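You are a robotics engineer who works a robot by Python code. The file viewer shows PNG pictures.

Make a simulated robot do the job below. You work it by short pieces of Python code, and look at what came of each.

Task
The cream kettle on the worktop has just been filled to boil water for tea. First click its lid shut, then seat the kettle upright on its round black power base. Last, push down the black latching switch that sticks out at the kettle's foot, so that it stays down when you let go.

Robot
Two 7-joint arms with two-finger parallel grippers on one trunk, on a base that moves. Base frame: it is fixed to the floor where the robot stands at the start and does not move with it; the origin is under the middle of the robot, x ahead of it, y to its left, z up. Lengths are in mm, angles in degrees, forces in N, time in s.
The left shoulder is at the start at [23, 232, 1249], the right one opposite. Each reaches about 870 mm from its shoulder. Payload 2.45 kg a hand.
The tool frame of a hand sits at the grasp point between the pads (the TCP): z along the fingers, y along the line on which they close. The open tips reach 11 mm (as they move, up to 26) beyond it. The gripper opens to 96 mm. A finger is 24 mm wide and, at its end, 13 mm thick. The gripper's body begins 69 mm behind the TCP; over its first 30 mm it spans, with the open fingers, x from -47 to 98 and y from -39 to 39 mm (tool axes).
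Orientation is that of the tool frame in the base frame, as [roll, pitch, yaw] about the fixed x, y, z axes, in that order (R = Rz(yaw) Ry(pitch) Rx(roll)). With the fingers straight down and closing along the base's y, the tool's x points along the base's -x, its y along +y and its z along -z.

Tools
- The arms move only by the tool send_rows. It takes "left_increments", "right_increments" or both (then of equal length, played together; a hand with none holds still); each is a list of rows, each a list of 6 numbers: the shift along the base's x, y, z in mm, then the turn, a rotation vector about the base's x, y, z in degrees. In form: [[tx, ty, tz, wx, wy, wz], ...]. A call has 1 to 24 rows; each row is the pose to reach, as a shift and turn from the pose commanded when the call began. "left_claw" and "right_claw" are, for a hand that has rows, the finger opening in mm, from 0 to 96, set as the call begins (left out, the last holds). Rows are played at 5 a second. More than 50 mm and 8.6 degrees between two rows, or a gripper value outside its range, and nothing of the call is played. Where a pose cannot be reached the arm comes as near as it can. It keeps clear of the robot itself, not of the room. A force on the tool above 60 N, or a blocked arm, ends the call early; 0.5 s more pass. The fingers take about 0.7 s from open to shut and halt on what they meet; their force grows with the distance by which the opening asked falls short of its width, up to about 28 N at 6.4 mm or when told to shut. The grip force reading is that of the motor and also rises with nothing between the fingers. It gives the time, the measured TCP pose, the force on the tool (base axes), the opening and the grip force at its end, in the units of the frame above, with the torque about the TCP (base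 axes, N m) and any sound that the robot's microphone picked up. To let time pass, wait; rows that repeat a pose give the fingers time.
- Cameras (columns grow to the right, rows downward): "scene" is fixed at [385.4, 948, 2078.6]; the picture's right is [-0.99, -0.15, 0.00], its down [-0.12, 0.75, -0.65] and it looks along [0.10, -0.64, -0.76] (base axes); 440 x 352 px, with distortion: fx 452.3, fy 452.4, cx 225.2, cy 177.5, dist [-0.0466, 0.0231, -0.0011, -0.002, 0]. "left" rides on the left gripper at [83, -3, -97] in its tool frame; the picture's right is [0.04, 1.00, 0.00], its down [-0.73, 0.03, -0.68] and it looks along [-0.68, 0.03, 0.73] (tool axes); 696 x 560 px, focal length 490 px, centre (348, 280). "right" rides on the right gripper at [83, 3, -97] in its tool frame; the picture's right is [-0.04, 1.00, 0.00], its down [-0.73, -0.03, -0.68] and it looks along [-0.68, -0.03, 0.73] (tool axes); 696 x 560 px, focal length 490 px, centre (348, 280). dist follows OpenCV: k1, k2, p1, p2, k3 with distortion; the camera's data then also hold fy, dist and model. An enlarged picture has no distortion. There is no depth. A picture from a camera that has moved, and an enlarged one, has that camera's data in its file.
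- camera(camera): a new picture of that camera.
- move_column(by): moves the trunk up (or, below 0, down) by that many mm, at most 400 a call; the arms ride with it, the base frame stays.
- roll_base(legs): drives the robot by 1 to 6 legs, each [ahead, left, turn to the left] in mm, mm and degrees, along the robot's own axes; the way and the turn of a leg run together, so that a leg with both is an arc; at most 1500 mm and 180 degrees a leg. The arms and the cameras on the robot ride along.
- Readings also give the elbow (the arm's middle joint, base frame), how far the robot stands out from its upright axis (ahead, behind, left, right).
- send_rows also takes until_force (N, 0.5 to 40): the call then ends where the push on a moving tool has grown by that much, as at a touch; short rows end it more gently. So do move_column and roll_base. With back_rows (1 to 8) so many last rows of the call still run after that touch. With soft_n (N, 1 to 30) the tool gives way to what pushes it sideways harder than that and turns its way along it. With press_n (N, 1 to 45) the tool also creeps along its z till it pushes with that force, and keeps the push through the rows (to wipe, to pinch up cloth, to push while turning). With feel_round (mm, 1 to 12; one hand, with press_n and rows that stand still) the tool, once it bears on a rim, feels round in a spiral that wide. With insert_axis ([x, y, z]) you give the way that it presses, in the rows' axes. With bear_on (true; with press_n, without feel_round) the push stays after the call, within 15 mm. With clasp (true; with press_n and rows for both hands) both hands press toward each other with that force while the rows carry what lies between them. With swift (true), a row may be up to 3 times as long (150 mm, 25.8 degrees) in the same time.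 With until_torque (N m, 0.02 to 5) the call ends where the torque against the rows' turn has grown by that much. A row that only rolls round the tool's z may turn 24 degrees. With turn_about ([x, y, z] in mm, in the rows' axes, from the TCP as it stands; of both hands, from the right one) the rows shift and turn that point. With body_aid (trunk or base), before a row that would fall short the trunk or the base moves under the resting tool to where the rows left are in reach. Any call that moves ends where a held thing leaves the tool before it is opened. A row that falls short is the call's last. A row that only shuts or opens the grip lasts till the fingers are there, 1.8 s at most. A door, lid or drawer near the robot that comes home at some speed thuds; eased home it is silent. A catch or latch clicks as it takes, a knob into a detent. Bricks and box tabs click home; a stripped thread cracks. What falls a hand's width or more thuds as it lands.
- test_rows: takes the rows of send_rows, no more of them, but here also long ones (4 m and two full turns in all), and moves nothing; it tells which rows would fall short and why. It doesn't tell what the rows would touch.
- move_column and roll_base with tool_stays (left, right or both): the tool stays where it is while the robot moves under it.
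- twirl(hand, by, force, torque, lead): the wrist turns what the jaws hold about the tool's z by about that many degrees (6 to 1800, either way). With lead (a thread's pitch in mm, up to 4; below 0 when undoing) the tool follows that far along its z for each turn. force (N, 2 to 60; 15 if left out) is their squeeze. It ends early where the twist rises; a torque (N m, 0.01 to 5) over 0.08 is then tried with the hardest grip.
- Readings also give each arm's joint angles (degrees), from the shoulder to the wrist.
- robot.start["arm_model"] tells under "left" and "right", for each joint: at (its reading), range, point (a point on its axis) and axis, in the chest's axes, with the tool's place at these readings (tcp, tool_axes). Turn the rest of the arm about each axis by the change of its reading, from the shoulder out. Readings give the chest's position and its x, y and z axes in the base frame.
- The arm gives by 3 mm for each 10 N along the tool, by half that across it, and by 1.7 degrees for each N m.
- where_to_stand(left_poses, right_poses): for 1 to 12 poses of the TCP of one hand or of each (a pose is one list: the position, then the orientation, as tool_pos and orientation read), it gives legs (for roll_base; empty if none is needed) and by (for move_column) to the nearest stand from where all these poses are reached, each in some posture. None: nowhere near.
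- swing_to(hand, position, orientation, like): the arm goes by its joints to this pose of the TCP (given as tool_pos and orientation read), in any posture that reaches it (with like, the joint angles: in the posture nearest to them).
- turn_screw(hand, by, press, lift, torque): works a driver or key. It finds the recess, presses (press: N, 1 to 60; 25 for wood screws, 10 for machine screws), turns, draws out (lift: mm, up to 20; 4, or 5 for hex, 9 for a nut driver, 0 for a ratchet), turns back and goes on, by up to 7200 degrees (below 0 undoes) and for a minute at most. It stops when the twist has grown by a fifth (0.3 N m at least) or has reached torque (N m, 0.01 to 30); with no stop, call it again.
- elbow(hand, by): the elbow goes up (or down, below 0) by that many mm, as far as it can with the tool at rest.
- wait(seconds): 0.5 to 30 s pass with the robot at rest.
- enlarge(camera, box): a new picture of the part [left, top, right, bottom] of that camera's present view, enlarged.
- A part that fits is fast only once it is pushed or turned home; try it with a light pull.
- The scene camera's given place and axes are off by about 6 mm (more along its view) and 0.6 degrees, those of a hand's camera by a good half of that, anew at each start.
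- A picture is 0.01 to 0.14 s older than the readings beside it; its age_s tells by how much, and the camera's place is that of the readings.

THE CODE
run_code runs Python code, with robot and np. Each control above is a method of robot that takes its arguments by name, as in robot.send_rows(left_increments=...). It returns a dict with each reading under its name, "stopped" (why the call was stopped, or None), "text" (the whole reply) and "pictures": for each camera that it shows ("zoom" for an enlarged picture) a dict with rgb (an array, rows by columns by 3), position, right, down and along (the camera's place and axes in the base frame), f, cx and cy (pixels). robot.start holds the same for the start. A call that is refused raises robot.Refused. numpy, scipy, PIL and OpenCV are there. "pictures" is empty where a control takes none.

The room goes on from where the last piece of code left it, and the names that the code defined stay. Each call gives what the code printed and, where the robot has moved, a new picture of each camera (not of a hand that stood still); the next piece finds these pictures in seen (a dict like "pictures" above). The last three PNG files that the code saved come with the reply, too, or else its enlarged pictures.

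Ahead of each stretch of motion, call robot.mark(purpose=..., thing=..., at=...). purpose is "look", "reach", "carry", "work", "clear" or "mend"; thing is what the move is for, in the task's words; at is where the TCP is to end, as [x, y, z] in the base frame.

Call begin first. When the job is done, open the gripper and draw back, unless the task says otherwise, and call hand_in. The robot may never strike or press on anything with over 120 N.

Request:
begin()

```text
The code runs in /workdir/runs/start0.
time_s: 0.0
left_tool_pos: [368.7, 380.9, 1423.5]
left_orientation: [-179.9, 0.0, 179.9]
left_force: [-0.6, -0.6, -0.2]
left_ft_torque: [0.0, 0.03, -0.01]
left_finger_gap: 96.0
left_grasp_force: 0.1
left_joint angles: [-10.0, 133.7, 39.9, 83.5, 133.7, -112.6, 22.8]
left_elbow: [92.5, 468.6, 1494.0]
right_tool_pos: [382.6, -11.7, 1320.5]
right_orientation: [180.0, 0.0, 179.9]
right_force: [0.5, 0.2, 0.4]
right_ft_torque: [0.01, 0.01, 0.02]
right_finger_gap: 96.1
right_grasp_force: 0.1
right_joint angles: [120.2, 17.5, -78.5, 92.2, -59.9, 107.3, -97.6]
right_elbow: [315.7, -305.8, 1421.9]
trunk travel left (down, up): [-416.0, 150.0]
robot x, y, heading: [5.7, -0.6, 0.3]
stands out: [430.0, 275.0, 549.0, 372.0]
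chest position: [6.9, 2.2, 1248.3]
chest axes: [[0.9999, 0.0, -0.017], [0.0, 1.0, -0.002], [0.017, 0.002, 0.9999]]
at 0 s; pictures: scene, right, left
```

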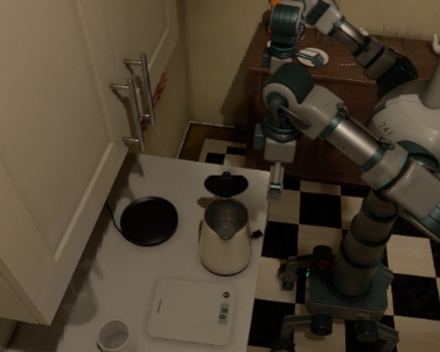

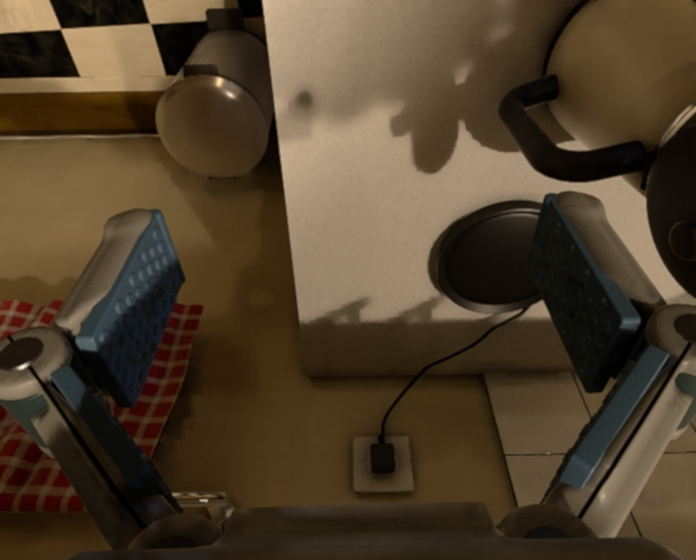

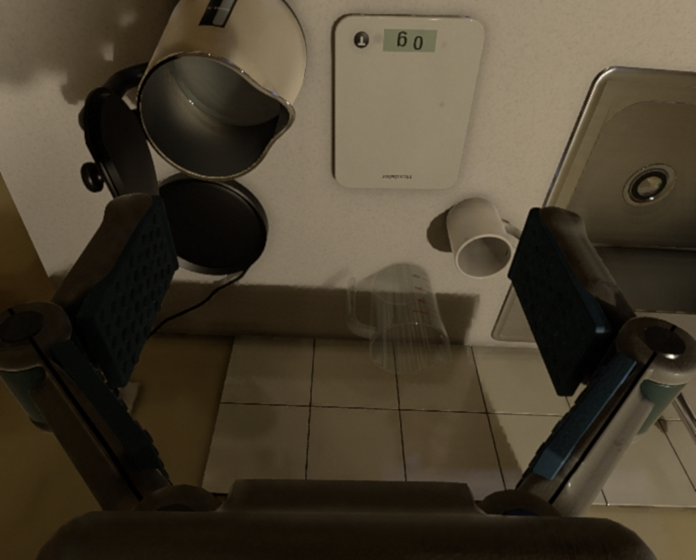

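```python
from PIL import Image
import json
print(robot.start.keys())
for k,p in robot.start['pictures'].items():
    print(k,{a:b for a,b in p.items() if a!='rgb'})
print(robot.start['arm_model'])
z=robot.enlarge(camera='scene',box=[170,155,290,285])
print(z['text'])
Z1=z['pictures']['zoom']
Image.fromarray(Z1['rgb']).save('a.png')
z=robot.enlarge(camera='left',box=[60,0,340,290]);Z2=z['pictures']['zoom']
Image.fromarray(Z2['rgb']).save('b.png')
z=robot.enlarge(camera='right',box=[416,0,696,320]);Z3=z['pictures']['zoom']
Image.fromarray(Z3['rgb']).save('c.png')
for p in (Z1,Z2,Z3): print(p['rgb'].shape,{a:b for a,b in p.items() if a!='rgb'})
```

```text
dict_keys(['stopped', 'text', 'time_s', 'left_tool_pos', 'left_orientation', 'left_force', 'left_ft_torque', 'left_finger_gap', 'left_grasp_force', 'left_joint angles', 'left_elbow', 'right_tool_pos', 'right_orientation', 'right_force', 'right_ft_torque', 'right_finger_gap', 'right_grasp_force', 'right_joint angles', 'right_elbow', 'trunk travel left (down, up)', 'robot x, y, heading', 'stands out', 'chest position', 'chest axes', 'pictures', 'arm_model'])
scene {'position': array([ 385.4,  948. , 2078.6]), 'right': array([-0.9883, -0.1522,  0.    ]), 'down': array([-0.1154,  0.7491, -0.6523]), 'along': array([ 0.0993, -0.6447, -0.7579]), 'f': 452.3, 'cx': 225.2, 'cy': 177.5, 'fy': 452.4, 'dist': array([-0.0466,  0.0231, -0.0011, -0.002 ,  0.    ]), 'model': 'radial', 'age_s': 0.1}
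right {'position': array([ 301.3,   -9.2, 1417.3]), 'right': array([0.0395, 0.9993, 0.0011]), 'down': array([ 0.7336, -0.0298,  0.6789]), 'along': array([ 0.6784, -0.0259, -0.7342]), 'f': 490.2, 'cx': 348.0, 'cy': 280.0, 'age_s': 0.019}
left {'position': array([ 285.7,  377.9, 1521.7]), 'right': array([-4.100e-02,  9.992e-01,  8.000e-04]), 'down': array([0.734 , 0.0295, 0.6786]), 'along': array([ 0.6779,  0.0283, -0.7345]), 'f': 490.2, 'cx': 348.0, 'cy': 280.0, 'age_s': 0.029}
{'left': {'at': [-10.04, 133.69, 39.88, 83.49, 133.7, -112.57, 22.83], 'range': [[-66.0, 170.0], [-23.0, 147.0], [-147.0, 147.0], [2.0, 144.0], [-164.0, 164.0], [-115.0, 115.0], [-172.0, 172.0]], 'point': [[16.1, 158.9, 1.5], [16.0, 229.9, 1.7], [28.2, 304.2, 71.9], [82.1, 464.1, 245.6], [168.3, 451.1, 305.6], [350.0, 373.8, 391.7], [351.1, 374.0, 336.7]], 'axis': [[0.0, -1.0, -0.002], [0.9852, 0.0004, -0.1713], [-0.1183, -0.7218, -0.682], [0.5366, 0.5314, -0.6555], [-0.8435, 0.3588, -0.3996], [-0.3872, -0.9219, -0.0104], [-0.0199, -0.0029, 0.9998]], 'slides': [False, False, False, False, False, False, False], 'tcp': [354.1, 374.4, 185.1], 'tool_axes': [[-0.9998, -0.0007, -0.0199], [-0.0008, 1.0, 0.0029], [0.0199, 0.0029, -0.9998]]}, 'right': {'at': [120.25, 17.5, -78.55, 92.19, -59.88, 107.28, -97.65], 'range': [[-66.0, 170.0], [-23.0, 147.0], [-147.0, 147.0], [2.0, 144.0], [-164.0, 164.0], [-115.0, 115.0], [-172.0, 172.0]], 'point': [[16.1, -163.9, 0.9], [16.1, -234.9, 0.8], [100.7, -265.9, 50.4], [303.0, -310.0, 176.1], [340.5, -222.3, 221.9], [366.8, -18.7, 287.4], [367.9, -18.5, 232.4]], 'axis': [[0.0, -1.0, -0.002], [0.5064, 0.0017, -0.8623], [0.8224, -0.3017, 0.4824], [-0.5478, -0.191, 0.8145], [0.1221, 0.9449, 0.3037], [-0.9908, 0.1341, -0.0188], [0.0196, 0.0044, -0.9998]], 'slides': [False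, False, False, False, False, False, False], 'tcp': [370.9, -17.8, 80.8], 'tool_axes': [[-0.9998, 0.001, -0.0196], [0.0009, 1.0, 0.0044], [0.0196, 0.0044, -0.9998]]}}
2.69 times; it has an f, cx and cy of its own
(351, 440, 3) {'position': array([ 385.4,  948. , 2078.6]), 'right': array([-0.9883, -0.1522,  0.    ]), 'down': array([-0.1154,  0.7491, -0.6523]), 'along': array([ 0.0993, -0.6447, -0.7579]), 'f': 1215.7, 'cx': 206.6, 'cy': 60.4, 'age_s': 0.1}
(560, 696, 3) {'position': array([ 285.7,  377.9, 1521.7]), 'right': array([-4.100e-02,  9.992e-01,  8.000e-04]), 'down': array([0.734 , 0.0295, 0.6786]), 'along': array([ 0.6779,  0.0283, -0.7345]), 'f': 946.5, 'cx': 633.8, 'cy': 540.7, 'age_s': 0.029}
(560, 696, 3) {'position': array([ 301.3,   -9.2, 1417.3]), 'right': array([0.0395, 0.9993, 0.0011]), 'down': array([ 0.7336, -0.0298,  0.6789]), 'along': array([ 0.6784, -0.0259, -0.7342]), 'f': 857.8, 'cx': 87.0, 'cy': 490.0, 'age_s': 0.019}
at 0 s; pictures: a.png, b.png, c.png
```

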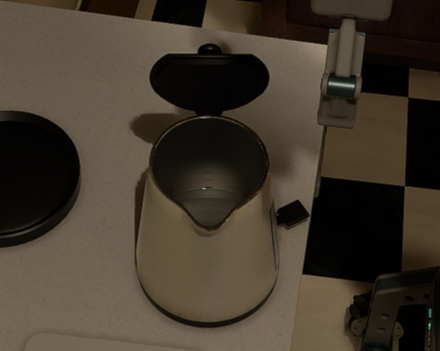

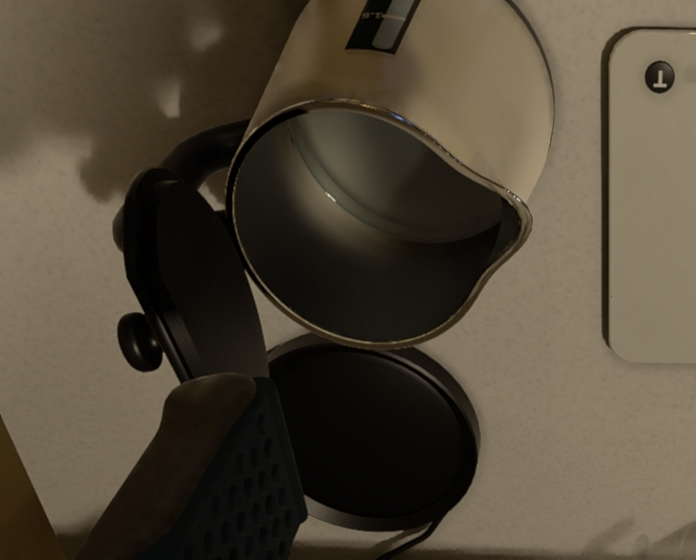

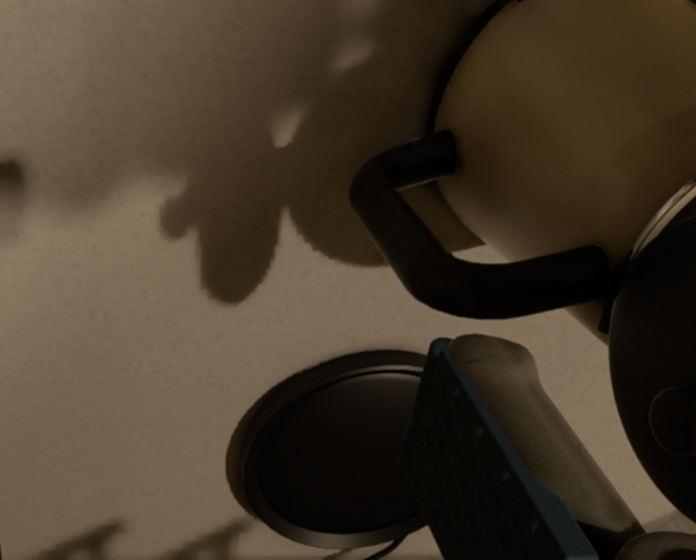

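```python
import cv2
np.set_printoptions(precision=1,suppress=True)
def ray(p,u,v):
    if 'dist' in p:
        K=np.array([[p['f'],0,p['cx']],[0,p['fy'],p['cy']],[0,0,1]])
        x,y=cv2.undistortPoints(np.array([[[u,v]]],float),K,np.array(p['dist']))[0,0]
    else:
        x,y=(u-p['cx'])/p['f'],(v-p['cy'])/p['f']
    d=np.array(p['along'])+x*np.array(p['right'])+y*np.array(p['down'])
    return np.array(p['position'],float),d/np.linalg.norm(d)
def atz(p,u,v,z):
    o,d=ray(p,u,v);return o+d*(z-o[2])/d[2]
def tri(*obs):
    A=np.zeros((3,3));b=np.zeros(3);R=[]
    for p,u,v in obs:
        o,d=ray(p,u,v);M=np.eye(3)-np.outer(d,d);A+=M;b+=M@o;R.append((o,M))
    X=np.linalg.solve(A,b)
    return X,[round(float(np.linalg.norm(M@(X-o))),1) for o,M in R]
def proj(p,X):
    X=np.atleast_2d(X)-p['position']
    x=X@p['right']/(X@p['along']);y=X@p['down']/(X@p['along'])
    if 'dist' in p:
        k1,k2,p1,p2,k3=p['dist'];r=x*x+y*y;g=1+k1*r+k2*r*r
        x,y=x*g+2*p1*x*y+p2*(r+2*x*x),y*g+p1*(r+2*y*y)+2*p2*x*y
    return np.c_[x*p['f']+p['cx'],y*p['f']+p['cy']]
def save(p,name,gam=0.6,sc=1):
    a=(255*(p['rgb']/255.)**gam).astype(np.uint8)
    if sc!=1:a=cv2.resize(a,None,fx=sc,fy=sc,interpolation=cv2.INTER_CUBIC)
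    Image.fromarray(a).save(name)
S0,L0,R0=[robot.start['pictures'][k] for k in('scene','left','right')]
print('spout',tri((Z1,210,234),(Z2,531,220)))
print('knob',tri((Z1,209,49),(Z2,136,342)))
print('base',tri((S0,149,219),(L0,206,224),(R0,508,256)))
save(Z1,'a.png',0.55,2);save(Z2,'b.png',0.5);save(Z3,'c.png',0.5)
```

```text
spout (array([ 474. ,  337.6, 1109.6]), [3.2, 3.2])
knob (array([ 500. ,  178.5, 1183.9]), [5.4, 5.4])
base (array([733.8, 182. , 925.2]), [12.9, 2.7, 10.2])
at 0 s; pictures: a.png, b.png, c.png
```

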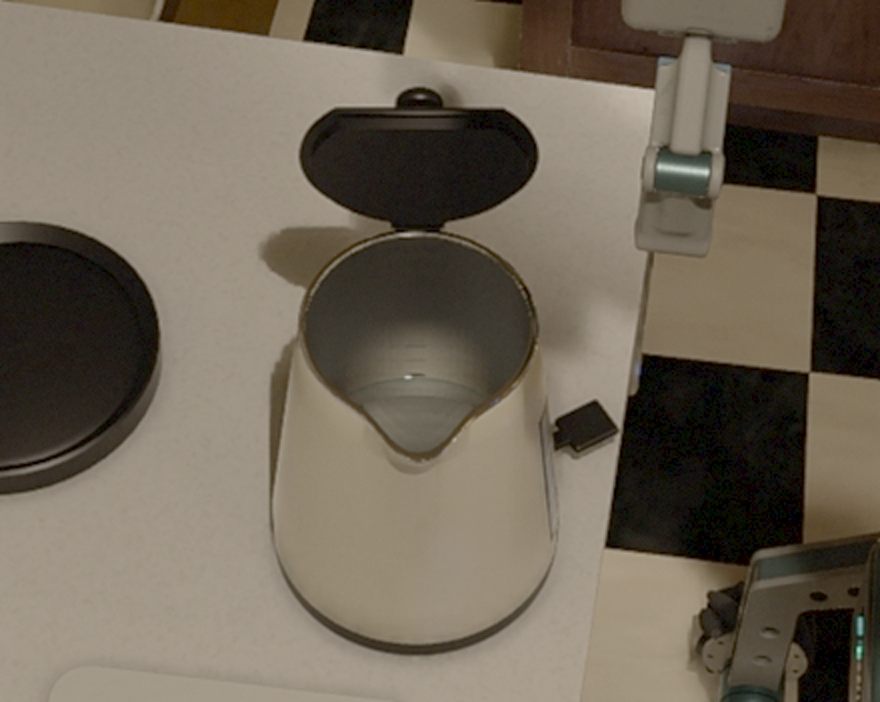

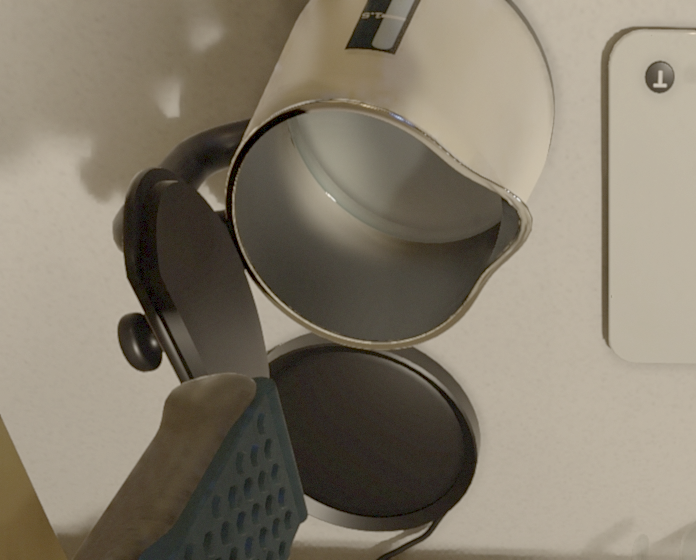

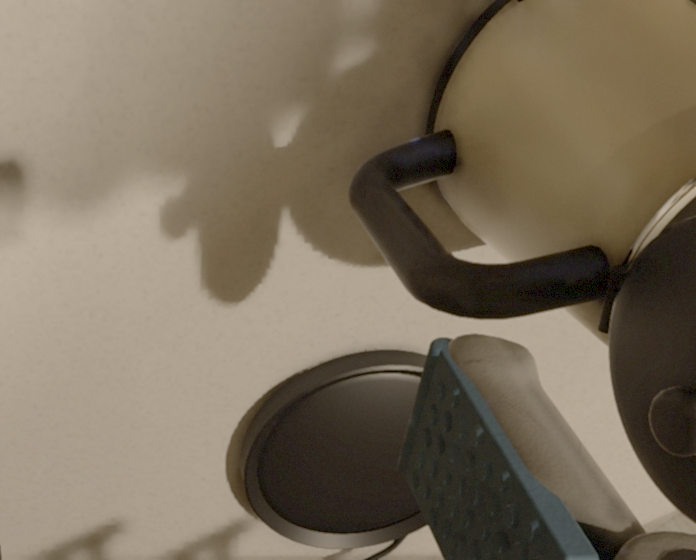

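```python
def zoom(c,box): return robot.enlarge(camera=c,box=box)['pictures']['zoom']
B1=zoom('scene',[110,190,190,254]);B2=zoom('left',[140,160,290,290]);B3=zoom('right',[420,190,580,320])
save(B1,'a.png',0.5,2);save(B2,'b.png',0.45);save(B3,'c.png',0.45)
```

```text
at 0 s; pictures: a.png, b.png, c.png
```

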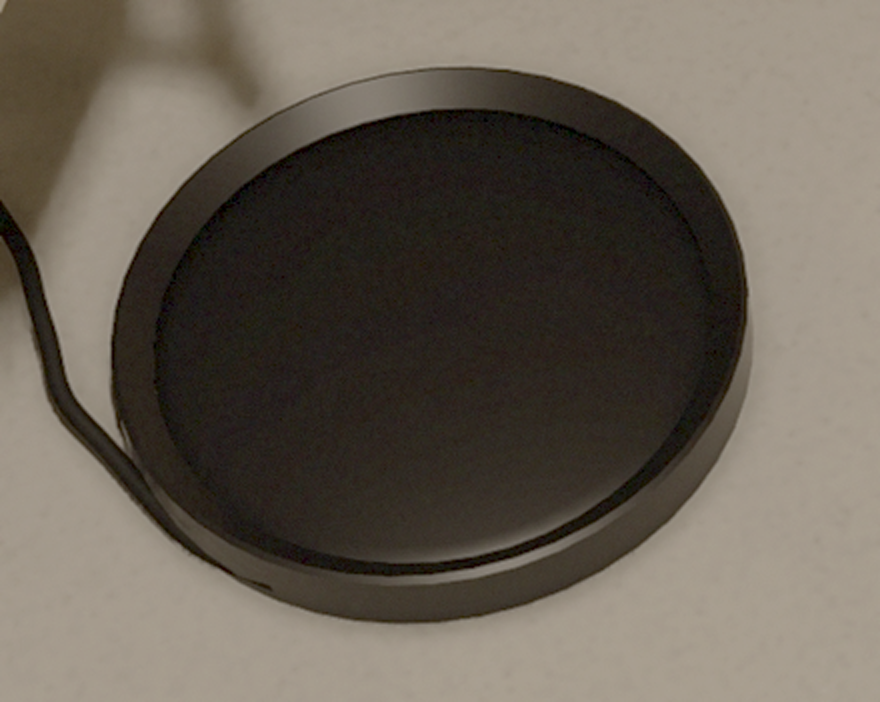

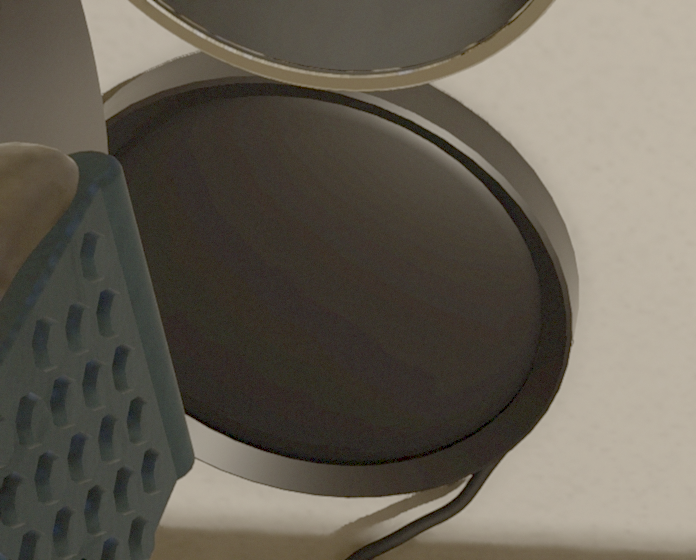

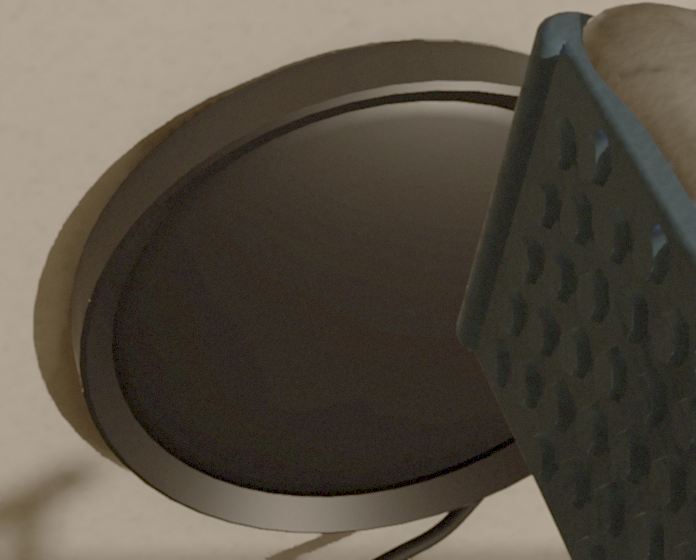

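```python
from scipy.optimize import least_squares
def fitcircle(obs,x0,w=None,z=None):
    def res(x):
        r=[]
        zz=x[2] if z is None else z
        for i,(p,pts) in enumerate(obs):
            for u,v in pts:
                P=atz(p,u,v,zz);r.append((np.hypot(P[0]-x[0],P[1]-x[1])-x[3])*(w[i] if w else 1))
        return r
    s=least_squares(res,x0);return s.x,np.sqrt(np.mean(s.fun**2)).round(2)
h=lambda L:[(u/2,v/2) for u,v in L]
top=[(B1,h([(460,67),(300,106),(180,192),(113,350),(140,470),(260,560),(400,586),(560,547),(700,432),(747,310),(700,175),(600,98)])),
(B2,[(196,460),(280,487),(370,497),(450,482),(540,420),(572,330),(550,240),(480,158),(400,108),(240,76),(150,95)]),
(B3,[(515,85),(430,80),(330,96),(220,147),(130,228),(82,350),(125,466),(220,518),(320,532),(420,520),(525,478)])]
inn=[(B1,h([(470,108),(300,150),(200,235),(155,360),(600,143),(690,235),(710,310)])),
(B2,[(186,412),(270,452),(360,465),(450,447),(520,393),(541,310)]),
(B3,[(113,340),(150,436),(230,482),(320,495),(420,481),(513,439),(135,250)])]
bot=[(B1,h([(410,622),(300,605),(520,603),(640,540),(720,455),(752,350)])),
(B2,[(430,86),(500,140),(555,212),(578,290),(190,52),(140,72)]),
(B3,[(430,40),(525,55),(330,54),(230,92),(130,170),(80,255)])]
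for n,o in(('top',top),('inn',inn),('bot',bot)):
    print(n,fitcircle(o,[730,180,920,85]),fitcircle(o[1:],[730,180,920,85]))
    for zz in (900,920,940):
        print('  ',zz,[fitcircle([k],[730,180,zz,85],z=zz)[0][[0,1,3]] for k in o])
rim=[(Z1,h([(420,231),(350,252),(310,292),(301,330),(318,378),(490,252),(530,295),(538,335),(522,375)])),
(Z2,[(226,200),(240,147),(280,110),(335,99),(400,112),(245,270),(290,322),(370,348),(430,338),(465,310)])]
print('rim',fitcircle(rim,[480,260,1100,65]))
for zz in (1090,1100,1110,1120):
    print('  ',zz,[fitcircle([k],[480,260,zz,65],z=zz)[0][[0,1,3]] for k in rim])
foot=[(Z1,h([(415,654),(350,640),(300,603),(277,560),(480,640),(530,603),(553,560)])),
(Z2,[(520,5),(545,55),(555,110)]),(Z3,[(427,130),(435,85),(460,40),(497,0)])]
print('foot',fitcircle(foot,[480,260,900,80]))
```

```text
top (array([738.9, 180.1, 930.6,  90.5]), np.float64(3.91)) (array([738. , 183.6, 929. ,  90.9]), np.float64(1.84))
   900 [array([753.7, 155.2,  92. ]), array([762.4, 173.5,  95.5]), array([761.6, 196.6,  96.7])]
   920 [array([747.4, 168.7,  90.5]), array([747.1, 180.1,  92.5]), array([743.8, 188.6,  92.9])]
   940 [array([741.2, 182.1,  88.9]), array([731.7, 186.7,  89.4]), array([726. , 180.6,  89.2])]
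inn (array([739.9, 181. , 923.2,  79.8]), np.float64(3.65)) (array([741.6, 183.7, 919.7,  79.4]), np.float64(1.73))
   900 [array([751.6, 158.4,  80.2]), array([759.4, 176.8,  81.5]), array([755.7, 192.7,  83.6])]
   920 [array([745.4, 171.8,  78.8]), array([744.1, 183.3,  78.9]), array([738.1, 184.9,  80.3])]
   940 [array([739.2, 185.2,  77.5]), array([728.9, 189.7,  76.3]), array([720.5, 177.1,  77.1])]
bot (array([736.8, 179.5, 910. ,  88. ]), np.float64(4.33)) (array([736.8, 182.6, 908.5,  89.7]), np.float64(1.54))
   900 [array([747.4, 167. ,  90.9]), array([748.6, 178. ,  94. ]), array([742.9, 187.2,  91.9])]
   920 [array([741.3, 180.2,  89.4]), array([733.7, 184.4,  91. ]), array([725.9, 179.6,  88.3])]
   940 [array([735.1, 193.5,  87.8]), array([718.9, 190.9,  88. ]), array([708.8, 172.1,  84.8])]
rim (array([ 487.1,  255. , 1103.7,   59.6]), np.float64(3.22))
   1090 [array([491.3, 240. ,  59.1]), array([490.7, 254.9,  62. ])]
   1100 [array([490.2, 247.2,  58.5]), array([486. , 257.8,  60.6])]
   1110 [array([489.2, 254.3,  57.9]), array([481.2, 260.6,  59.2])]
   1120 [array([488.1, 261.5,  57.3]), array([476.5, 263.5,  57.7])]
foot (array([488. , 253.3, 929.8,  83.5]), np.float64(4.08))
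at 0 s; pictures: none, as the robot has not moved
```

```python
H1=zoom('left',[65,50,225,210]);H2=zoom('right',[490,60,696,300]);H3=zoom('scene',[195,165,275,245])
save(H1,'a.png',0.4);save(H2,'b.png',0.4);save(H3,'c.png',0.45,2)
```

```text
at 0 s; pictures: a.png, b.png, c.png
```

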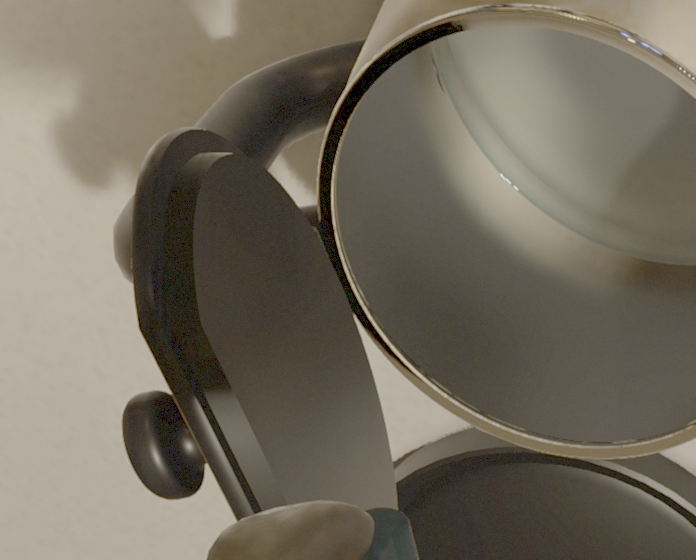

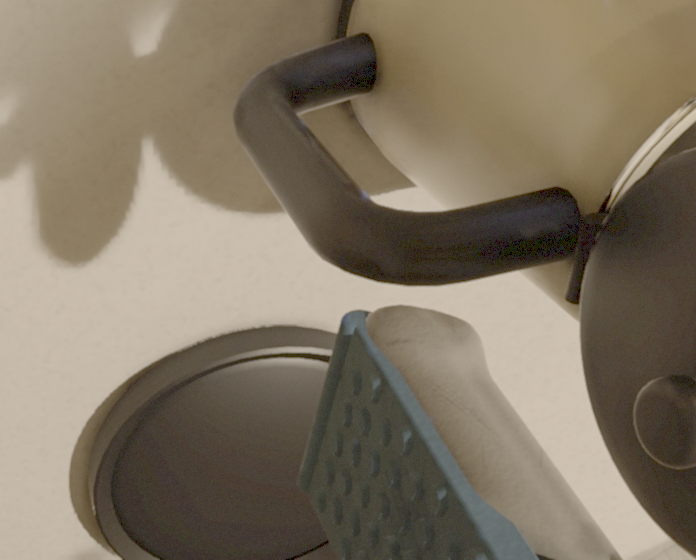

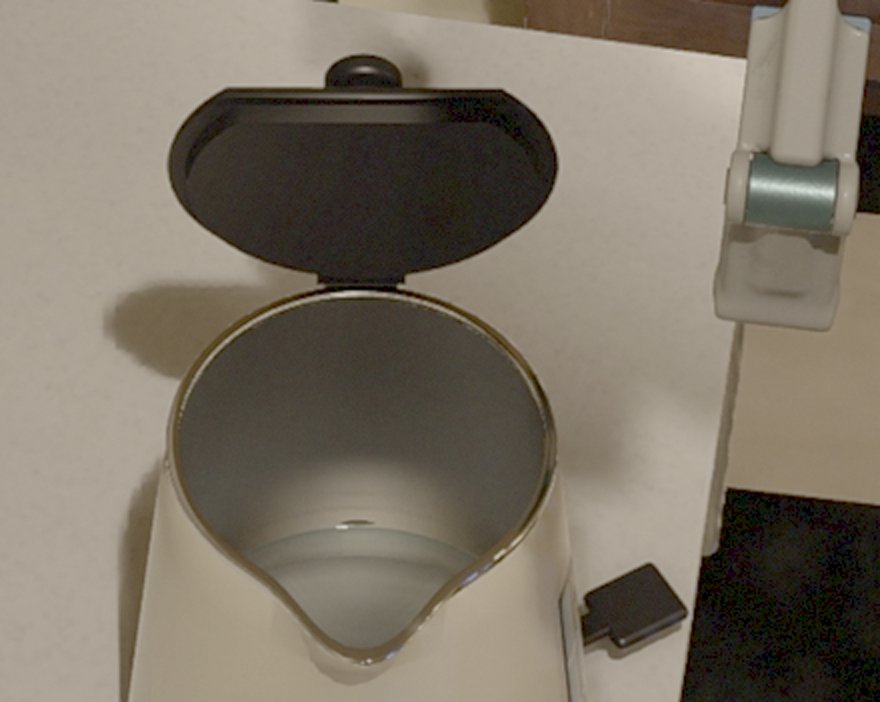

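```python
from scipy.spatial.transform import Rotation as Rot
print('knob top',tri((H1,150,447),(H2,680,422)))
print('hinge end -x',tri((H1,310,212),(H2,592,220)),tri((H1,310,212),(H3,202,140)))
print('lid corner -x',tri((H1,141,330),(H3,251,45)))
# bundle adjust
def adj(p,e):
    q=dict(p);Rm=Rot.from_rotvec(np.radians(e[3:])).as_matrix()
    q['position']=p['position']+e[:3]
    for k in('right','down','along'):q[k]=Rm@p[k]
    return q
def cam_id(p):
    return 0 if p['position'][2]>2000 else (1 if p['position'][1]>200 else 2)
rim2=[(H3,h([(360,291),(280,308),(205,360),(171,440),(190,510),(440,306),(520,362),(556,445),(535,515)])),rim[1],(H2,[(604,205),(640,150),(690,101)])]
circs=[top,inn,bot,rim2,foot]
ptsobs=[[(H1,150,447),(H2,680,422)],[(H1,310,212),(H2,592,220),(H3,202,141)],[(H1,141,330),(H3,251,45)],[(H3,183,333),(Z2,531,224)]]
def res(x):
    E=x[:18].reshape(3,6);r=list(E[0]/[6,6,8,.6,.6,.6])+list(E[1]/[3.5,3.5,3.5,.35,.35,.35])+list(E[2]/[3.5,3.5,3.5,.35,.35,.35])
    bc=x[18:20];kc=x[20:22];zr=x[22:32].reshape(5,2);P=x[32:].reshape(-1,3)
    for i,o in enumerate(circs):
        c=bc if i<3 else kc
        for p,pts in o:
            q=adj(p,E[cam_id(p)])
            for u,v in pts:
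                X=atz(q,u,v,zr[i,0]);r.append((np.hypot(*(X[:2]-c))-zr[i,1])/0.7)
    r.append((zr[2,0]-zr[4,0])/1.5)
    for X,o in zip(P,ptsobs):
        for p,u,v in o:
            oo,d=ray(adj(p,E[cam_id(p)]),u,v);r+=list(np.cross(d,X-oo)/1.5)
    return r
x0=np.r_[np.zeros(18),738,183,485,258,929,90,920,80,910,90,1103,60,910,80,500,175,1180,480,195,1105,460,190,1210,474,337,1105]
s=least_squares(res,x0);x=s.x
print(np.round(x[:18].reshape(3,6),2).tolist());print(x[18:22],x[22:32].reshape(5,2),x[32:].reshape(-1,3),np.sqrt(np.mean(s.fun**2)))
E0=x[:18].reshape(3,6);A=lambda p:adj(p,E0[cam_id(p)])
KC=x[20:22].copy();BC=x[18:20].copy();P=x[32:].reshape(-1,3)
d=P[0,:2]-P[3,:2];d/=np.linalg.norm(d);print('handle dir',np.round(d,3).tolist(),np.degrees(np.arctan2(d[1],d[0])))
n=np.array([-d[1],d[0],0])
def onplane(p,u,v):
    o,dd=ray(p,u,v);X=o+dd*((np.r_[KC,0]-o)@n)/(dd@n);return X,round(float((X[:2]-KC)@d),1)
for uv in [(575,222),(500,238),(420,247),(370,237),(335,212),(300,160),(268,112),(280,88),(320,76),(372,60),(583,260),(680,422)]:
    print(uv,onplane(A(H2),*uv))
for uv in [(345,82),(280,100),(235,140),(113,245)]:print('L',uv,onplane(A(H1),*uv))
for zz in(925,935,945):print([atz(A(H3),u/2,v/2,zz) for u,v in[(651,563),(688,611),(620,644),(585,596)]])
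print(H2['f'],H1['f'])
for zz in(960,980,1000,1020):print(zz,fitcircle([(A(Z2),[(290,125),(305,170),(330,198),(375,228),(430,243),(480,236)])],[480,260,zz,70],z=zz))
```

```text
knob top (array([ 491.1,  186.2, 1189. ]), [1.7, 1.7])
hinge end -x (array([ 477.4,  197.6, 1104.2]), [1.2, 1.2]) (array([ 482.7,  191.5, 1102. ]), [6.6, 6.6])
lid corner -x (array([ 455.6,  201.2, 1211.5]), [3.9, 3.9])
[[1.52, 0.6, 2.23, 0.06, 0.58, -0.44], [-1.78, -4.0, -2.45, -0.11, 0.19, 0.11], [1.26, 3.8, 2.03, 0.14, 0.23, -0.0]]
[723.6 184.1 475.7 257.3] [[ 942.7   88.4]
 [ 936.1   78. ]
 [ 924.8   89. ]
 [1112.5   57.9]
 [ 925.4   77.2]] [[ 485.5  186.2 1195. ]
 [ 471.3  196.8 1114. ]
 [ 443.5  207.5 1222.6]
 [ 464.2  336.5 1116.6]] 0.8263048038894059
handle dir [0.14, -0.99] -81.93515873599227
(575, 222) (array([ 483.5,  202.3, 1098.7]), 55.6)
(500, 238) (array([ 486.7,  179.5, 1101.1]), 78.6)
(420, 247) (array([ 490. ,  156.5, 1099.1]), 101.8)
(370, 237) (array([ 491.6,  144.6, 1088.9]), 113.8)
(335, 212) (array([ 492.4,  139.1, 1070.3]), 119.4)
(300, 160) (array([ 492.6,  138. , 1031.2]), 120.5)
(268, 112) (array([492.7, 137. , 989.4]), 121.5)
(280, 88) (array([491.4, 146.3, 970.5]), 112.2)
(320, 76) (array([489.1, 162.8, 966. ]), 95.5)
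(372, 60) (array([486. , 184.5, 959.7]), 73.5)
(583, 260) (array([ 484.4,  195.8, 1119.5]), 62.2)
(680, 422) (array([ 485.7,  186.2, 1195.1]), 71.8)
L (345, 82) (array([489.7, 158.5, 970.6]), 99.8)
L (280, 100) (array([492.1, 141.2, 981.1]), 117.3)
L (235, 140) (array([ 492.6,  138.2, 1012. ]), 120.3)
L (113, 245) (array([ 493.7,  130.2, 1081.7]), 128.4)
[array([385.5, 158.9, 925. ]), array([370.9, 176.9, 925. ]), array([392.9, 194. , 925. ]), array([407. , 176.1, 925. ])]
[array([385.6, 165.8, 935. ]), array([371. , 183.6, 935. ]), array([392.8, 200.5, 935. ]), array([406.8, 182.8, 935. ])]
[array([385.6, 172.6, 945. ]), array([371.2, 190.3, 945. ]), array([392.8, 207. , 945. ]), array([406.6, 189.5, 945. ])]
1143.7 1715.6
960 (array([ 477.2,  257.8, 2066.6,   74.1]), np.float64(0.98))
980 (array([470.3, 261.9, 980. ,  71.5]), np.float64(0.95))
1000 (array([ 463.4,  266.1, 1000. ,   68.8]), np.float64(0.91))
1020 (array([ 456.5,  270.2, 1037.1,   66.2]), np.float64(0.88))
at 0 s; pictures: none, as the robot has not moved
```

```python
def RM(o): return Rot.from_euler('xyz',o,degrees=True).as_matrix()
st=robot.start
Rr=RM(st['right_orientation']);Tr=np.array(st['right_tool_pos'])
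for uv,yy in [((157,210),-48),((185,277),-48),((95,345),-48),((133,405),-48),((550,196),48),((529,265),48),((625,330),48),((590,391),48)]:
    o,dd=ray(R0,*uv);o=Rr.T@(o-Tr);dd=Rr.T@dd;print(uv,o+dd*(yy-o[1])/dd[1])
Tl=np.array(st['left_tool_pos'])
for q in (H3,A(H3)):print(2*proj(q,[Tl+[12,58,-11],Tl+[-12,58,-11]]))
def ori(az,tilt):
    r=np.array([np.cos(np.radians(az)),np.sin(np.radians(az)),0]);t=np.radians(tilt)
    z=-r*np.sin(t)+np.array([0,0,-1])*np.cos(t);xx=r*np.cos(t)+np.array([0,0,-1])*np.sin(t)
    return np.c_[xx,np.cross(z,xx),z]
def row(T0,R0_,T,R): return list(np.array(T,float)-T0)+list(np.degrees(Rot.from_matrix(R@R0_.T).as_rotvec()))
def rad(az):return np.array([np.cos(np.radians(az)),np.sin(np.radians(az)),0])
K=np.r_[480,257,0];B=np.r_[731,184,0];up=np.array([0,0,1.])
for hand in('left','right'):
  T0=np.array(st[hand+'_tool_pos']);Rs=RM(st[hand+'_orientation'])
  for az2 in(-110,-135,-155):
    W=[(K+rad(-82)*120+up*1290,ori(-82,10)),(K+rad(-82)*110+up*1215,ori(-82,10)),(K-rad(-82)*10+up*1160,ori(-82,10)),(K+rad(-82)*90+up*1170,ori(-82,10)),(K+rad(-82)*80+up*1080,ori(-82,10)),(K+rad(-82)*80+up*1130,ori(-82,10)),(B+rad(az2)*80+up*1130,ori(az2,10)),(B+rad(az2)*80+up*1090,ori(az2,10)),(B+rad(az2)*95+up*1170,ori(az2,10))]
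    print(hand,az2,robot.test_rows(**{hand+'_increments':[row(T0,Rs,*w) for w in W]})['text'])
for xx in(620,660,700):
    print([ (lambda o,d:o+d*(xx-o[0])/d[0])(*ray(S0,*uv)) for uv in[(48,325),(128,152),(180,40)]])
print('wall',atz(R0,400,376,920),atz(L0,350,340,920),'edge',atz(S0,268,172,920),atz(S0,247,350,920))
```

```text
(157, 210) [ 12.7 -48.    5.3]
(185, 277) [-12.  -48.    7.4]
(95, 345) [ 11.3 -48.  -37.1]
(133, 405) [ -9.6 -48.  -36.7]
(550, 196) [15.1 48.   2.2]
(529, 265) [-7.3 48.   3. ]
(625, 330) [ 15.5  48.  -40.3]
(590, 391) [ -3.9  48.  -39.5]
[[743.9 364.3]
 [858.  378.2]]
[[700.7 359. ]
 [814.2 372.8]]
left -110 left hand would fall short: row 1, 2, 4, 5, 7, 8, 9 (row 1: joint 2, 6 at its end (1 is at the shoulder); short by 69.0 mm and 21.0 degrees; no clear posture reaches the last pose from here; it does with the base 100.0 mm ahead and 0.0 to the left; it does with the tool turned by [-10.0, -28.0, -5.0] degrees about the base axes; with body_aid the robot looks for a place from which the rows are in reach)
left -135 left hand would fall short: row 1, 2, 4, 5, 7, 8, 9 (row 1: joint 2, 6 at its end (1 is at the shoulder); short by 69.0 mm and 21.0 degrees; another posture of the arm reaches the last pose; with body_aid the robot looks for a place from which the rows are in reach)
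left -155 left hand would fall short: row 1, 2, 4, 5, 7, 8, 9 (row 1: joint 2, 6 at its end (1 is at the shoulder); short by 69.0 mm and 21.0 degrees; another posture of the arm reaches the last pose; with body_aid the robot looks for a place from which the rows are in reach)
right -110 right hand would fall short: row 1, 2, 3, 4, 5, 6, 7, 8, 9 (row 1: joint 6, 7 at its end (1 is at the shoulder); short by 61.0 mm and 32.0 degrees; no clear posture reaches the last pose from here; it does with the base 200.0 mm ahead and 0.0 to the left; with body_aid the robot looks for a place from which the rows are in reach)
right -135 right hand would fall short: row 1, 2, 3, 4, 5, 6, 7, 8, 9 (row 1: joint 6, 7 at its end (1 is at the shoulder); short by 61.0 mm and 32.0 degrees; no clear posture reaches the last pose from here; it does with the base 71.0 mm ahead and 71.0 to the left; it does with the tool turned by [21.0, -21.0, 0.0] degrees about the base axes; with body_aid the robot looks for a place from which the rows are in reach)
right -155 right hand would fall short: row 1, 2, 3, 4, 5, 6, 7, 8, 9 (row 1: joint 6, 7 at its end (1 is at the shoulder); short by 61.0 mm and 32.0 degrees; no clear posture reaches the last pose from here; it does with the base 71.0 mm ahead and 71.0 to the left; it does with the tool turned by [13.0, -27.0, 0.0] degrees about the base axes; with body_aid the robot looks for a place from which the rows are in reach)
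[array([ 620. ,  772.7, 1573.4]), array([ 620. ,  465.9, 1547.2]), array([ 620. ,   85.7, 1516.7])]
[array([ 660. ,  742.8, 1487.3]), array([ 660. ,  383.7, 1456.6]), array([ 660. ,  -61.3, 1420.9])]
[array([ 700. ,  712.9, 1401.1]), array([ 700. ,  301.5, 1366. ]), array([ 700. , -208.4, 1325.1])]
wall [984.8  52.2 920. ] [994.7 411.1 920. ] edge [396.4 -84.3 920. ] [393.  529.6 920. ]
at 0 s; pictures: scene
```

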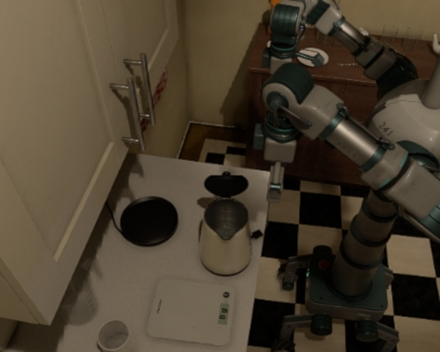

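```python
AM=st['arm_model']
def fk(hand,q,chest=None,jac=False):
    m=AM[hand];R=np.eye(3);t=np.zeros(3);ax=[];pt=[]
    for i in range(7):
        a=np.array(m['axis'][i]);a=a/np.linalg.norm(a);p=np.array(m['point'][i])
        ax.append(R@a);pt.append(R@p+t)
        Ri=cv2.Rodrigues(a*np.radians(q[i]-m['at'][i]))[0]
        t=R@(p-Ri@p)+t;R=R@Ri
    T=R@np.array(m['tcp'])+t;Rt=R@np.array(m['tool_axes']).T
    C=np.array(st['chest axes']).T;c=np.array(st['chest position']) if chest is None else chest
    return C@T+c,C@Rt,np.array(ax)@C.T,np.array(pt)@C.T+c
for hand in('left','right'):print(fk(hand,AM[hand]['at'])[0])
def ik(hand,q,T,R,chest,it=60):
    q=np.array(q,float);rg=np.array(AM[hand]['range']);mid=rg.mean(1);hw=(rg[:,1]-rg[:,0])/2
    for k in range(it):
        t,r,ax,pt=fk(hand,q,chest)
        e=np.r_[(T-t)/300,cv2.Rodrigues(R@r.T)[0].ravel()]
        J=np.r_[np.cross(ax,t-pt).T/300,ax.T]
        u=(q-mid)/hw;g=-0.03*u**7*(k<it-8)
        Jp=J.T@np.linalg.inv(J@J.T+1e-3*np.eye(6))
        dq=Jp@e+(np.eye(7)-Jp@J)@g
        dq*=min(1,0.2/np.abs(dq).max()) if np.abs(dq).max()>0 else 1
        q=np.clip(q+np.degrees(dq),rg[:,0]+2,rg[:,1]-2)
    return q,np.linalg.norm(T-t),np.degrees(np.linalg.norm(e[3:])),pt[3]
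def sim(hand,W,dch,q=None,verbose=True):
    ch=np.array(st['chest position'])+dch
    q=AM[hand]['at'] if q is None else q
    t,r,_,_=fk(hand,q,ch);worst=0
    for T,R in W:
        rv=Rot.from_matrix(R@r.T).as_rotvec();e=0
        for s_ in np.linspace(0,1,7)[1:]:
            q,e1,e2,el=ik(hand,q,t+(T-t)*s_,Rot.from_rotvec(rv*s_).as_matrix()@r,ch,20);e=max(e,e1+3*e2)
        t,r=T,R;worst=max(worst,e)
        if verbose:print('   ',T,q,round(e,1),el)
    return worst
FL=np.diag([-1,-1,1.])
def plan(az2,F,tl=10):
    return [(K+rad(-82)*120+up*1270,ori(-82,tl)@F),(K+rad(-82)*110+up*1215,ori(-82,tl)@F),(K-rad(-82)*10+up*1160,ori(-82,tl)@F),(K+rad(-82)*90+up*1170,ori(-82,10)@F),(K+rad(-82)*80+up*1080,ori(-82,10)@F),(K+rad(-82)*80+up*1130,ori(-82,10)@F),(B+rad(az2)*80+up*1130,ori(az2,10)@F),(B+rad(az2)*80+up*1090,ori(az2,10)@F),(B+rad(az2)*95+up*1170,ori(az2,10)@F)]
for hand in('left','right'):
  for nm,F in(('camout',np.eye(3)),('camin',FL)):
    for dz in(0,140):
      for az2 in(-135,-160):
        print(hand,nm,dz,az2,round(sim(hand,plan(az2,F,25),np.array([0,0,dz]),verbose=False),1))
```

```text
[ 364.1  377.  1426.6]
[ 379.1  -15.4 1322.8]
left camout 0 -135 284.3
left camout 0 -160 203.7
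left camout 140 -135 346.4
left camout 140 -160 277.8
left camin 0 -135 284.5
left camin 0 -160 203.8
left camin 140 -135 346.5
left camin 140 -160 277.9
right camout 0 -135 142.8
right camout 0 -160 125.6
right camout 140 -135 172.6
right camout 140 -160 182.1
right camin 0 -135 83.2
right camin 0 -160 134.9
right camin 140 -135 71.3
right camin 140 -160 159.7
at 0 s; pictures: none, as the robot has not moved
```

```python
for hand,F in(('left',np.eye(3)),('right',FL)):
    print(hand);sim(hand,plan(-150,F,25),np.array([0,0,0]))
rng=np.random.default_rng(0)
def sols(hand,T,R,dch,n=14):
    rg=np.array(AM[hand]['range']);out=[]
    for i in range(n):
        q,e1,e2,el=ik(hand,rng.uniform(rg[:,0],rg[:,1]),T,R,np.array(st['chest position'])+dch,70)
        if e1+3*e2<3:out.append((q,el))
    return out
for hand in('left','right'):
  for dz in(0,-150):
    for i in(1,4,7):
        T,R=plan(-150,np.eye(3),25)[i]
        o=sols(hand,T,R,np.array([0,0,dz]));print(hand,dz,i,len(o),o[:3])
```

```text
left
    [ 496.7  138.2 1270. ] [ -57.9  145.    77.3   80.6  108.9 -113.   155.2] 166.6 [ 281.   404.6 1399. ]
    [ 495.3  148.1 1215. ] [ -64.   145.    79.8   85.8  103.6 -113.   158.4] 160.8 [ 295.3  404.4 1371.4]
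    [ 478.6  266.9 1160. ] [ -56.   144.2   60.1   97.7  103.1 -100.4  150.4] 107.2 [ 277.4  411.2 1397.3]
    [ 492.5  167.9 1170. ] [-62.8 145.   73.4  92.8 108.1 -96.  155.6] 37.2 [ 293.4  405.1 1374.7]
    [ 491.1  177.8 1080. ] [-64.  145.   62.7  97.4 104.9 -83.3 157. ] 36.3 [ 297.4  406.8 1362.9]
    [ 491.1  177.8 1130. ] [-63.9 145.   68.9  95.7 106.4 -90.7 155.9] 33.2 [ 296.4  405.7 1366.9]
    [ 661.7  144.  1130. ] [-64.  145.   66.3  62.7 105.6 -79.6  70.9] 228.5 [ 297.1  406.1 1364.7]
    [ 661.7  144.  1090. ] [-64.  145.   61.9  64.8 106.6 -74.1  72.1] 234.3 [ 297.5  407.  1362.5]
    [ 648.7  136.5 1170. ] [-64.  145.   71.2  63.5 104.  -85.2  72.2] 229.4 [ 296.6  405.3 1367.1]
right
    [ 496.7  138.2 1270. ] [116.6   0.7 -94.7  60.8 -50.3  78.8 -37.4] 0.0 [ 333.5 -206.8 1396.3]
    [ 495.3  148.1 1215. ] [111.8   1.3 -95.8  65.9 -54.5  73.2 -35.4] 0.0 [ 345.  -210.2 1369.7]
    [ 478.6  266.9 1160. ] [105.4 -19.  -95.6  45.8 -58.7  71.6 -35.6] 0.0 [ 328.3  -92.4 1325.7]
    [ 492.5  167.9 1170. ] [110.  -10.1 -98.1  56.  -62.5  83.  -33.2] 0.0 [ 338.5 -142.7 1354.6]
    [ 491.1  177.8 1080. ] [ 101.3  -10.7 -100.6   59.   -69.5   76.2  -30.9] 0.0 [ 350.2 -139.8 1304.2]
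    [ 491.1  177.8 1130. ] [104.4 -10.9 -96.1  56.9 -68.9  81.6 -31.3] 0.0 [ 345.7 -138.1 1324.2]
    [ 661.7  144.  1130. ] [ 100.1  -16.7 -100.7   15.5  -74.8   83.1    8.2] 128.3 [ 330.3  -81.8 1288. ]
    [ 661.7  144.  1090. ] [  96.3  -16.8 -100.9   15.5  -77.1   80.3    8.9] 124.4 [ 332.2  -81.8 1267.3]
    [ 648.7  136.5 1170. ] [103.7 -16.8 -97.6  15.5 -75.9  86.9   8.7] 122.7 [ 326.6  -81.6 1310. ]
left 0 1 2 [(array([ 122.3,   18.5, -111. ,   82.7,  -69.9,  107.7,  -25.9]), array([ 314. ,  314. , 1414.4])), (array([ 131.7,   13.6, -126.1,   82.7,  -59.1,   97.7,  -30.8]), array([ 291.5,  288.8, 1457.6]))]
left 0 4 4 [(array([ 128.5,   21.7, -138.7,   97.2,  -59.5,   67.7,  -29.8]), array([ 295.2,  340.6, 1430.4])), (array([ 114.3,   31.6, -116.8,   97.2,  104.7,  -83.7,  157. ]), array([ 309.6,  388.9, 1358.7])), (array([ 94.1,  35.5, -88.8,  97.1, -90.5, 102.1, -20.7]), array([ 319.6,  406.5, 1266.7]))]
left 0 7 3 [(array([  79.4,   10.1,  -51.7,   52.8,   48.2, -105.3,   60. ]), array([ 362. ,  268.8, 1200. ])), (array([  73.5,    3.6,  -32.4,   52.7,   27.5, -111.1,   52.2]), array([ 358.6,  237.5, 1171.6])), (array([ 106.7,   12.6, -118. ,   52.8,  108.1,  -76.9,   65.9]), array([ 354.7,  280.6, 1328.8]))]
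left -150 1 5 [(array([ 140.8,    7.4, -126.4,   62.4,  127. , -113. ,  134.2]), array([ 257.8,  252. , 1350.6])), (array([ 140.9,    7.3, -126.6,   62.4,  -52.9,  113. ,  -45.9]), array([ 257.4,  251.7, 1350.9])), (array([ 140.8,    7.4, -126.4,   62.4,  127. , -113. ,  134.2]), array([ 257.8,  252.1, 1350.6]))]
left -150 4 2 [(array([110.3,  32.1, -87.3,  88.5, -77.8, 112.4, -24.6]), array([ 311.9,  388.8, 1202.7])), (array([ 120. ,   31.5, -101.6,   88.5,  -70. ,  103.8,  -27.2]), array([ 295.2,  385.9, 1244.1]))]
left -150 7 5 [(array([  94.2,  -19.6,   34.3,   35.8,  -45.2, -113. ,   25.1]), array([ 350. ,  133. , 1143.7])), (array([ 109.5,    7.8,  -93.3,   35.9,  -87. ,   99.3, -122.7]), array([ 349.5,  248.3, 1208. ])), (array([ 117.6,    5.2, -121.7,   35.9,  -59.9,   90.5, -125.3]), array([ 337.4,  237.5, 1240.1]))]
right 0 1 6 [(array([101.3,   0.8, -78.3,  65.9, 107.7, -83.4, -30.2]), array([ 359.7, -207.5, 1317.9])), (array([109.8,   1.4, -92.5,  65.9, -58. ,  75. , 145.9]), array([ 348.5, -210.9, 1360.2])), (array([  82.1,  -10.2,  -42.9,   65.9, -108.2,  107.1,  149.7]), array([ 356.6, -151.7, 1220.4]))]
right 0 4 3 [(array([ 103.8,  -11.2, -104.7,   59. ,  -64.7,   73.7,  148. ]), array([ 347.3, -137.2, 1315.9])), (array([ 93.6, -10.1, -87.8,  59. ,  96.3, -84.2, -29. ]), array([ 355.1, -142.7, 1266.7])), (array([ 81.1, -12.9, -66.6,  59. ,  73.2, -97.7, -30.2]), array([ 348.7, -128.9, 1205.7]))]
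right 0 7 0 []
right -150 1 2 [(array([ 129.1,   -9.6, -107.8,   38.8,  -29. ,   88.7,  132.5]), array([ 290.4, -147. , 1298.9])), (array([ 126.7,   -9. , -100.8,   38.8,  -36.4,   90.1,  134.8]), array([ 297.2, -149.6, 1290.6]))]
right -150 4 2 [(array([110.1, -14.4, -85.7,  46.1, 109.9, -94.1, -34.4]), array([ 329. , -118.1, 1208.7])), (array([ 126.7,  -18.5, -122.6,   46.1,  -28.4,   80.6,  134. ]), array([ 289.8,  -99.8, 1272.1]))]
right -150 7 0 []
at 0 s; pictures: none, as the robot has not moved
```

```python
W=plan(-140,FL,20)+[(B+rad(170)*130+up*1170,ori(180,20)@FL),(B+rad(161)*115+up*1020,ori(170,25)@FL),(B+rad(161)*115+up*965,ori(170,25)@FL)]
sim('right',W,np.array([55,130,0]))
def pose(T,R):return list(map(float,T))+list(map(float,Rot.from_matrix(R).as_euler('xyz',degrees=True)))
print(robot.where_to_stand(right_poses=[pose(*w) for w in W])['text'])
print([atz(S0,*uv,60) for uv in[(281,275),(292,268),(280,340)]])
```

```text
[ 496.7  138.2 1270. ] [121.9  23.2 -96.1  90.3 -51.2  79.  -31.3] 0.0 [ 360.  -210.1 1415.5]
    [ 495.3  148.1 1215. ] [116.9  23.3 -97.3  95.1 -56.5  73.6 -28.8] 0.0 [ 373.4 -211.  1389.8]
    [ 478.6  266.9 1160. ] [111.6   6.1 -97.9  87.6 -62.2  66.7 -20.4] 0.0 [ 401.5 -108.9 1367.7]
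    [ 492.5  167.9 1170. ] [114.7  15.7 -99.3  93.6 -63.3  77.2 -23.4] 0.0 [ 389.5 -166.9 1381.8]
    [ 491.1  177.8 1080. ] [ 106.3   14.4 -103.    96.4  -72.4   70.2  -19.9] 0.0 [ 407.3 -159.3 1333.3]
    [ 491.1  177.8 1130. ] [108.9  14.8 -98.2  94.8 -69.3  75.9 -20.5] 0.0 [ 402.  -161.3 1350.6]
    [ 669.7  132.6 1130. ] [ 106.2    6.2 -104.2   57.2  -72.    78.3    9. ] 0.0 [ 412.  -110.2 1333.5]
    [ 669.7  132.6 1090. ] [ 101.7    7.  -102.8   59.   -76.7   76.1   10.6] 0.0 [ 417.3 -115.2 1307.8]
    [ 658.2  122.9 1170. ] [107.8   8.8 -98.5  60.2 -74.4  83.6  10.7] 0.0 [ 408.  -125.7 1345.5]
    [ 603.   206.6 1170. ] [ 114.1    1.3 -103.1   74.8  -83.3   78.4   72.4] 0.0 [ 396.4  -80.8 1379. ]
    [ 622.3  221.4 1020. ] [  99.8   -4.9 -110.6   71.4 -100.3   71.4   90.3] 0.0 [ 415.1  -45.3 1291.6]
    [622.3 221.4 965. ] [  91.6   -5.  -109.2   69.1 -108.4   71.    91.1] 0.0 [ 417.5  -44.  1244.2]
legs: [[75.0, 150.0, 0.0], [0.0, 0.0, 15.0]]
by: 0.0
[array([ 277.2, -177.9,   60. ]), array([ 225.2, -225.5,   60. ]), array([256.6, 151.9,  60. ])]
at 0 s; pictures: scene
```

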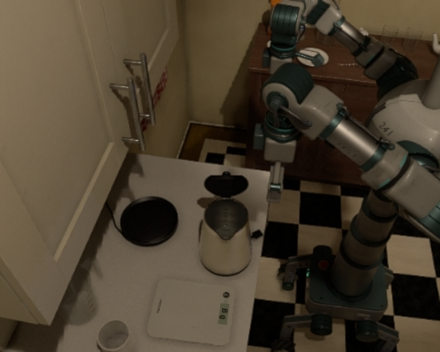

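```python
robot.mark(purpose='reach',thing='kettle lid',at=[438,128,1320])
r=robot.roll_base(legs=[[55,140,0]]);print(r['text']);last=r
```

```text
time_s: 2.0
left_tool_pos: [422.6, 528.1, 1422.1]
left_orientation: [-179.6, -0.1, -179.9]
left_force: [-0.4, 0.8, 0.4]
left_ft_torque: [-0.05, -0.01, -0.01]
left_finger_gap: 96.0
left_grasp_force: 0.1
left_joint angles: [-10.1, 133.4, 39.8, 83.3, 133.6, -112.7, 22.6]
left_elbow: [146.8, 613.2, 1492.3]
right_tool_pos: [437.1, 136.0, 1321.2]
right_orientation: [-179.7, -0.2, -179.9]
right_force: [0.7, 1.6, -0.1]
right_ft_torque: [-0.04, -0.04, 0.03]
right_finger_gap: 96.1
right_grasp_force: 0.0
right_joint angles: [120.3, 17.1, -78.6, 91.9, -59.8, 107.4, -97.6]
right_elbow: [367.5, -162.6, 1420.9]
trunk travel left (down, up): [-416.0, 150.0]
robot x, y, heading: [57.4, 144.4, 0.2]
stands out: [430.0, 305.0, 553.0, 366.0]
chest position: [61.2, 148.8, 1248.0]
chest axes: [[0.9999, 0.0002, -0.0171], [-0.0003, 1.0, -0.004], [0.017, 0.004, 0.9998]]
at 2 s; pictures: scene, right, left
```

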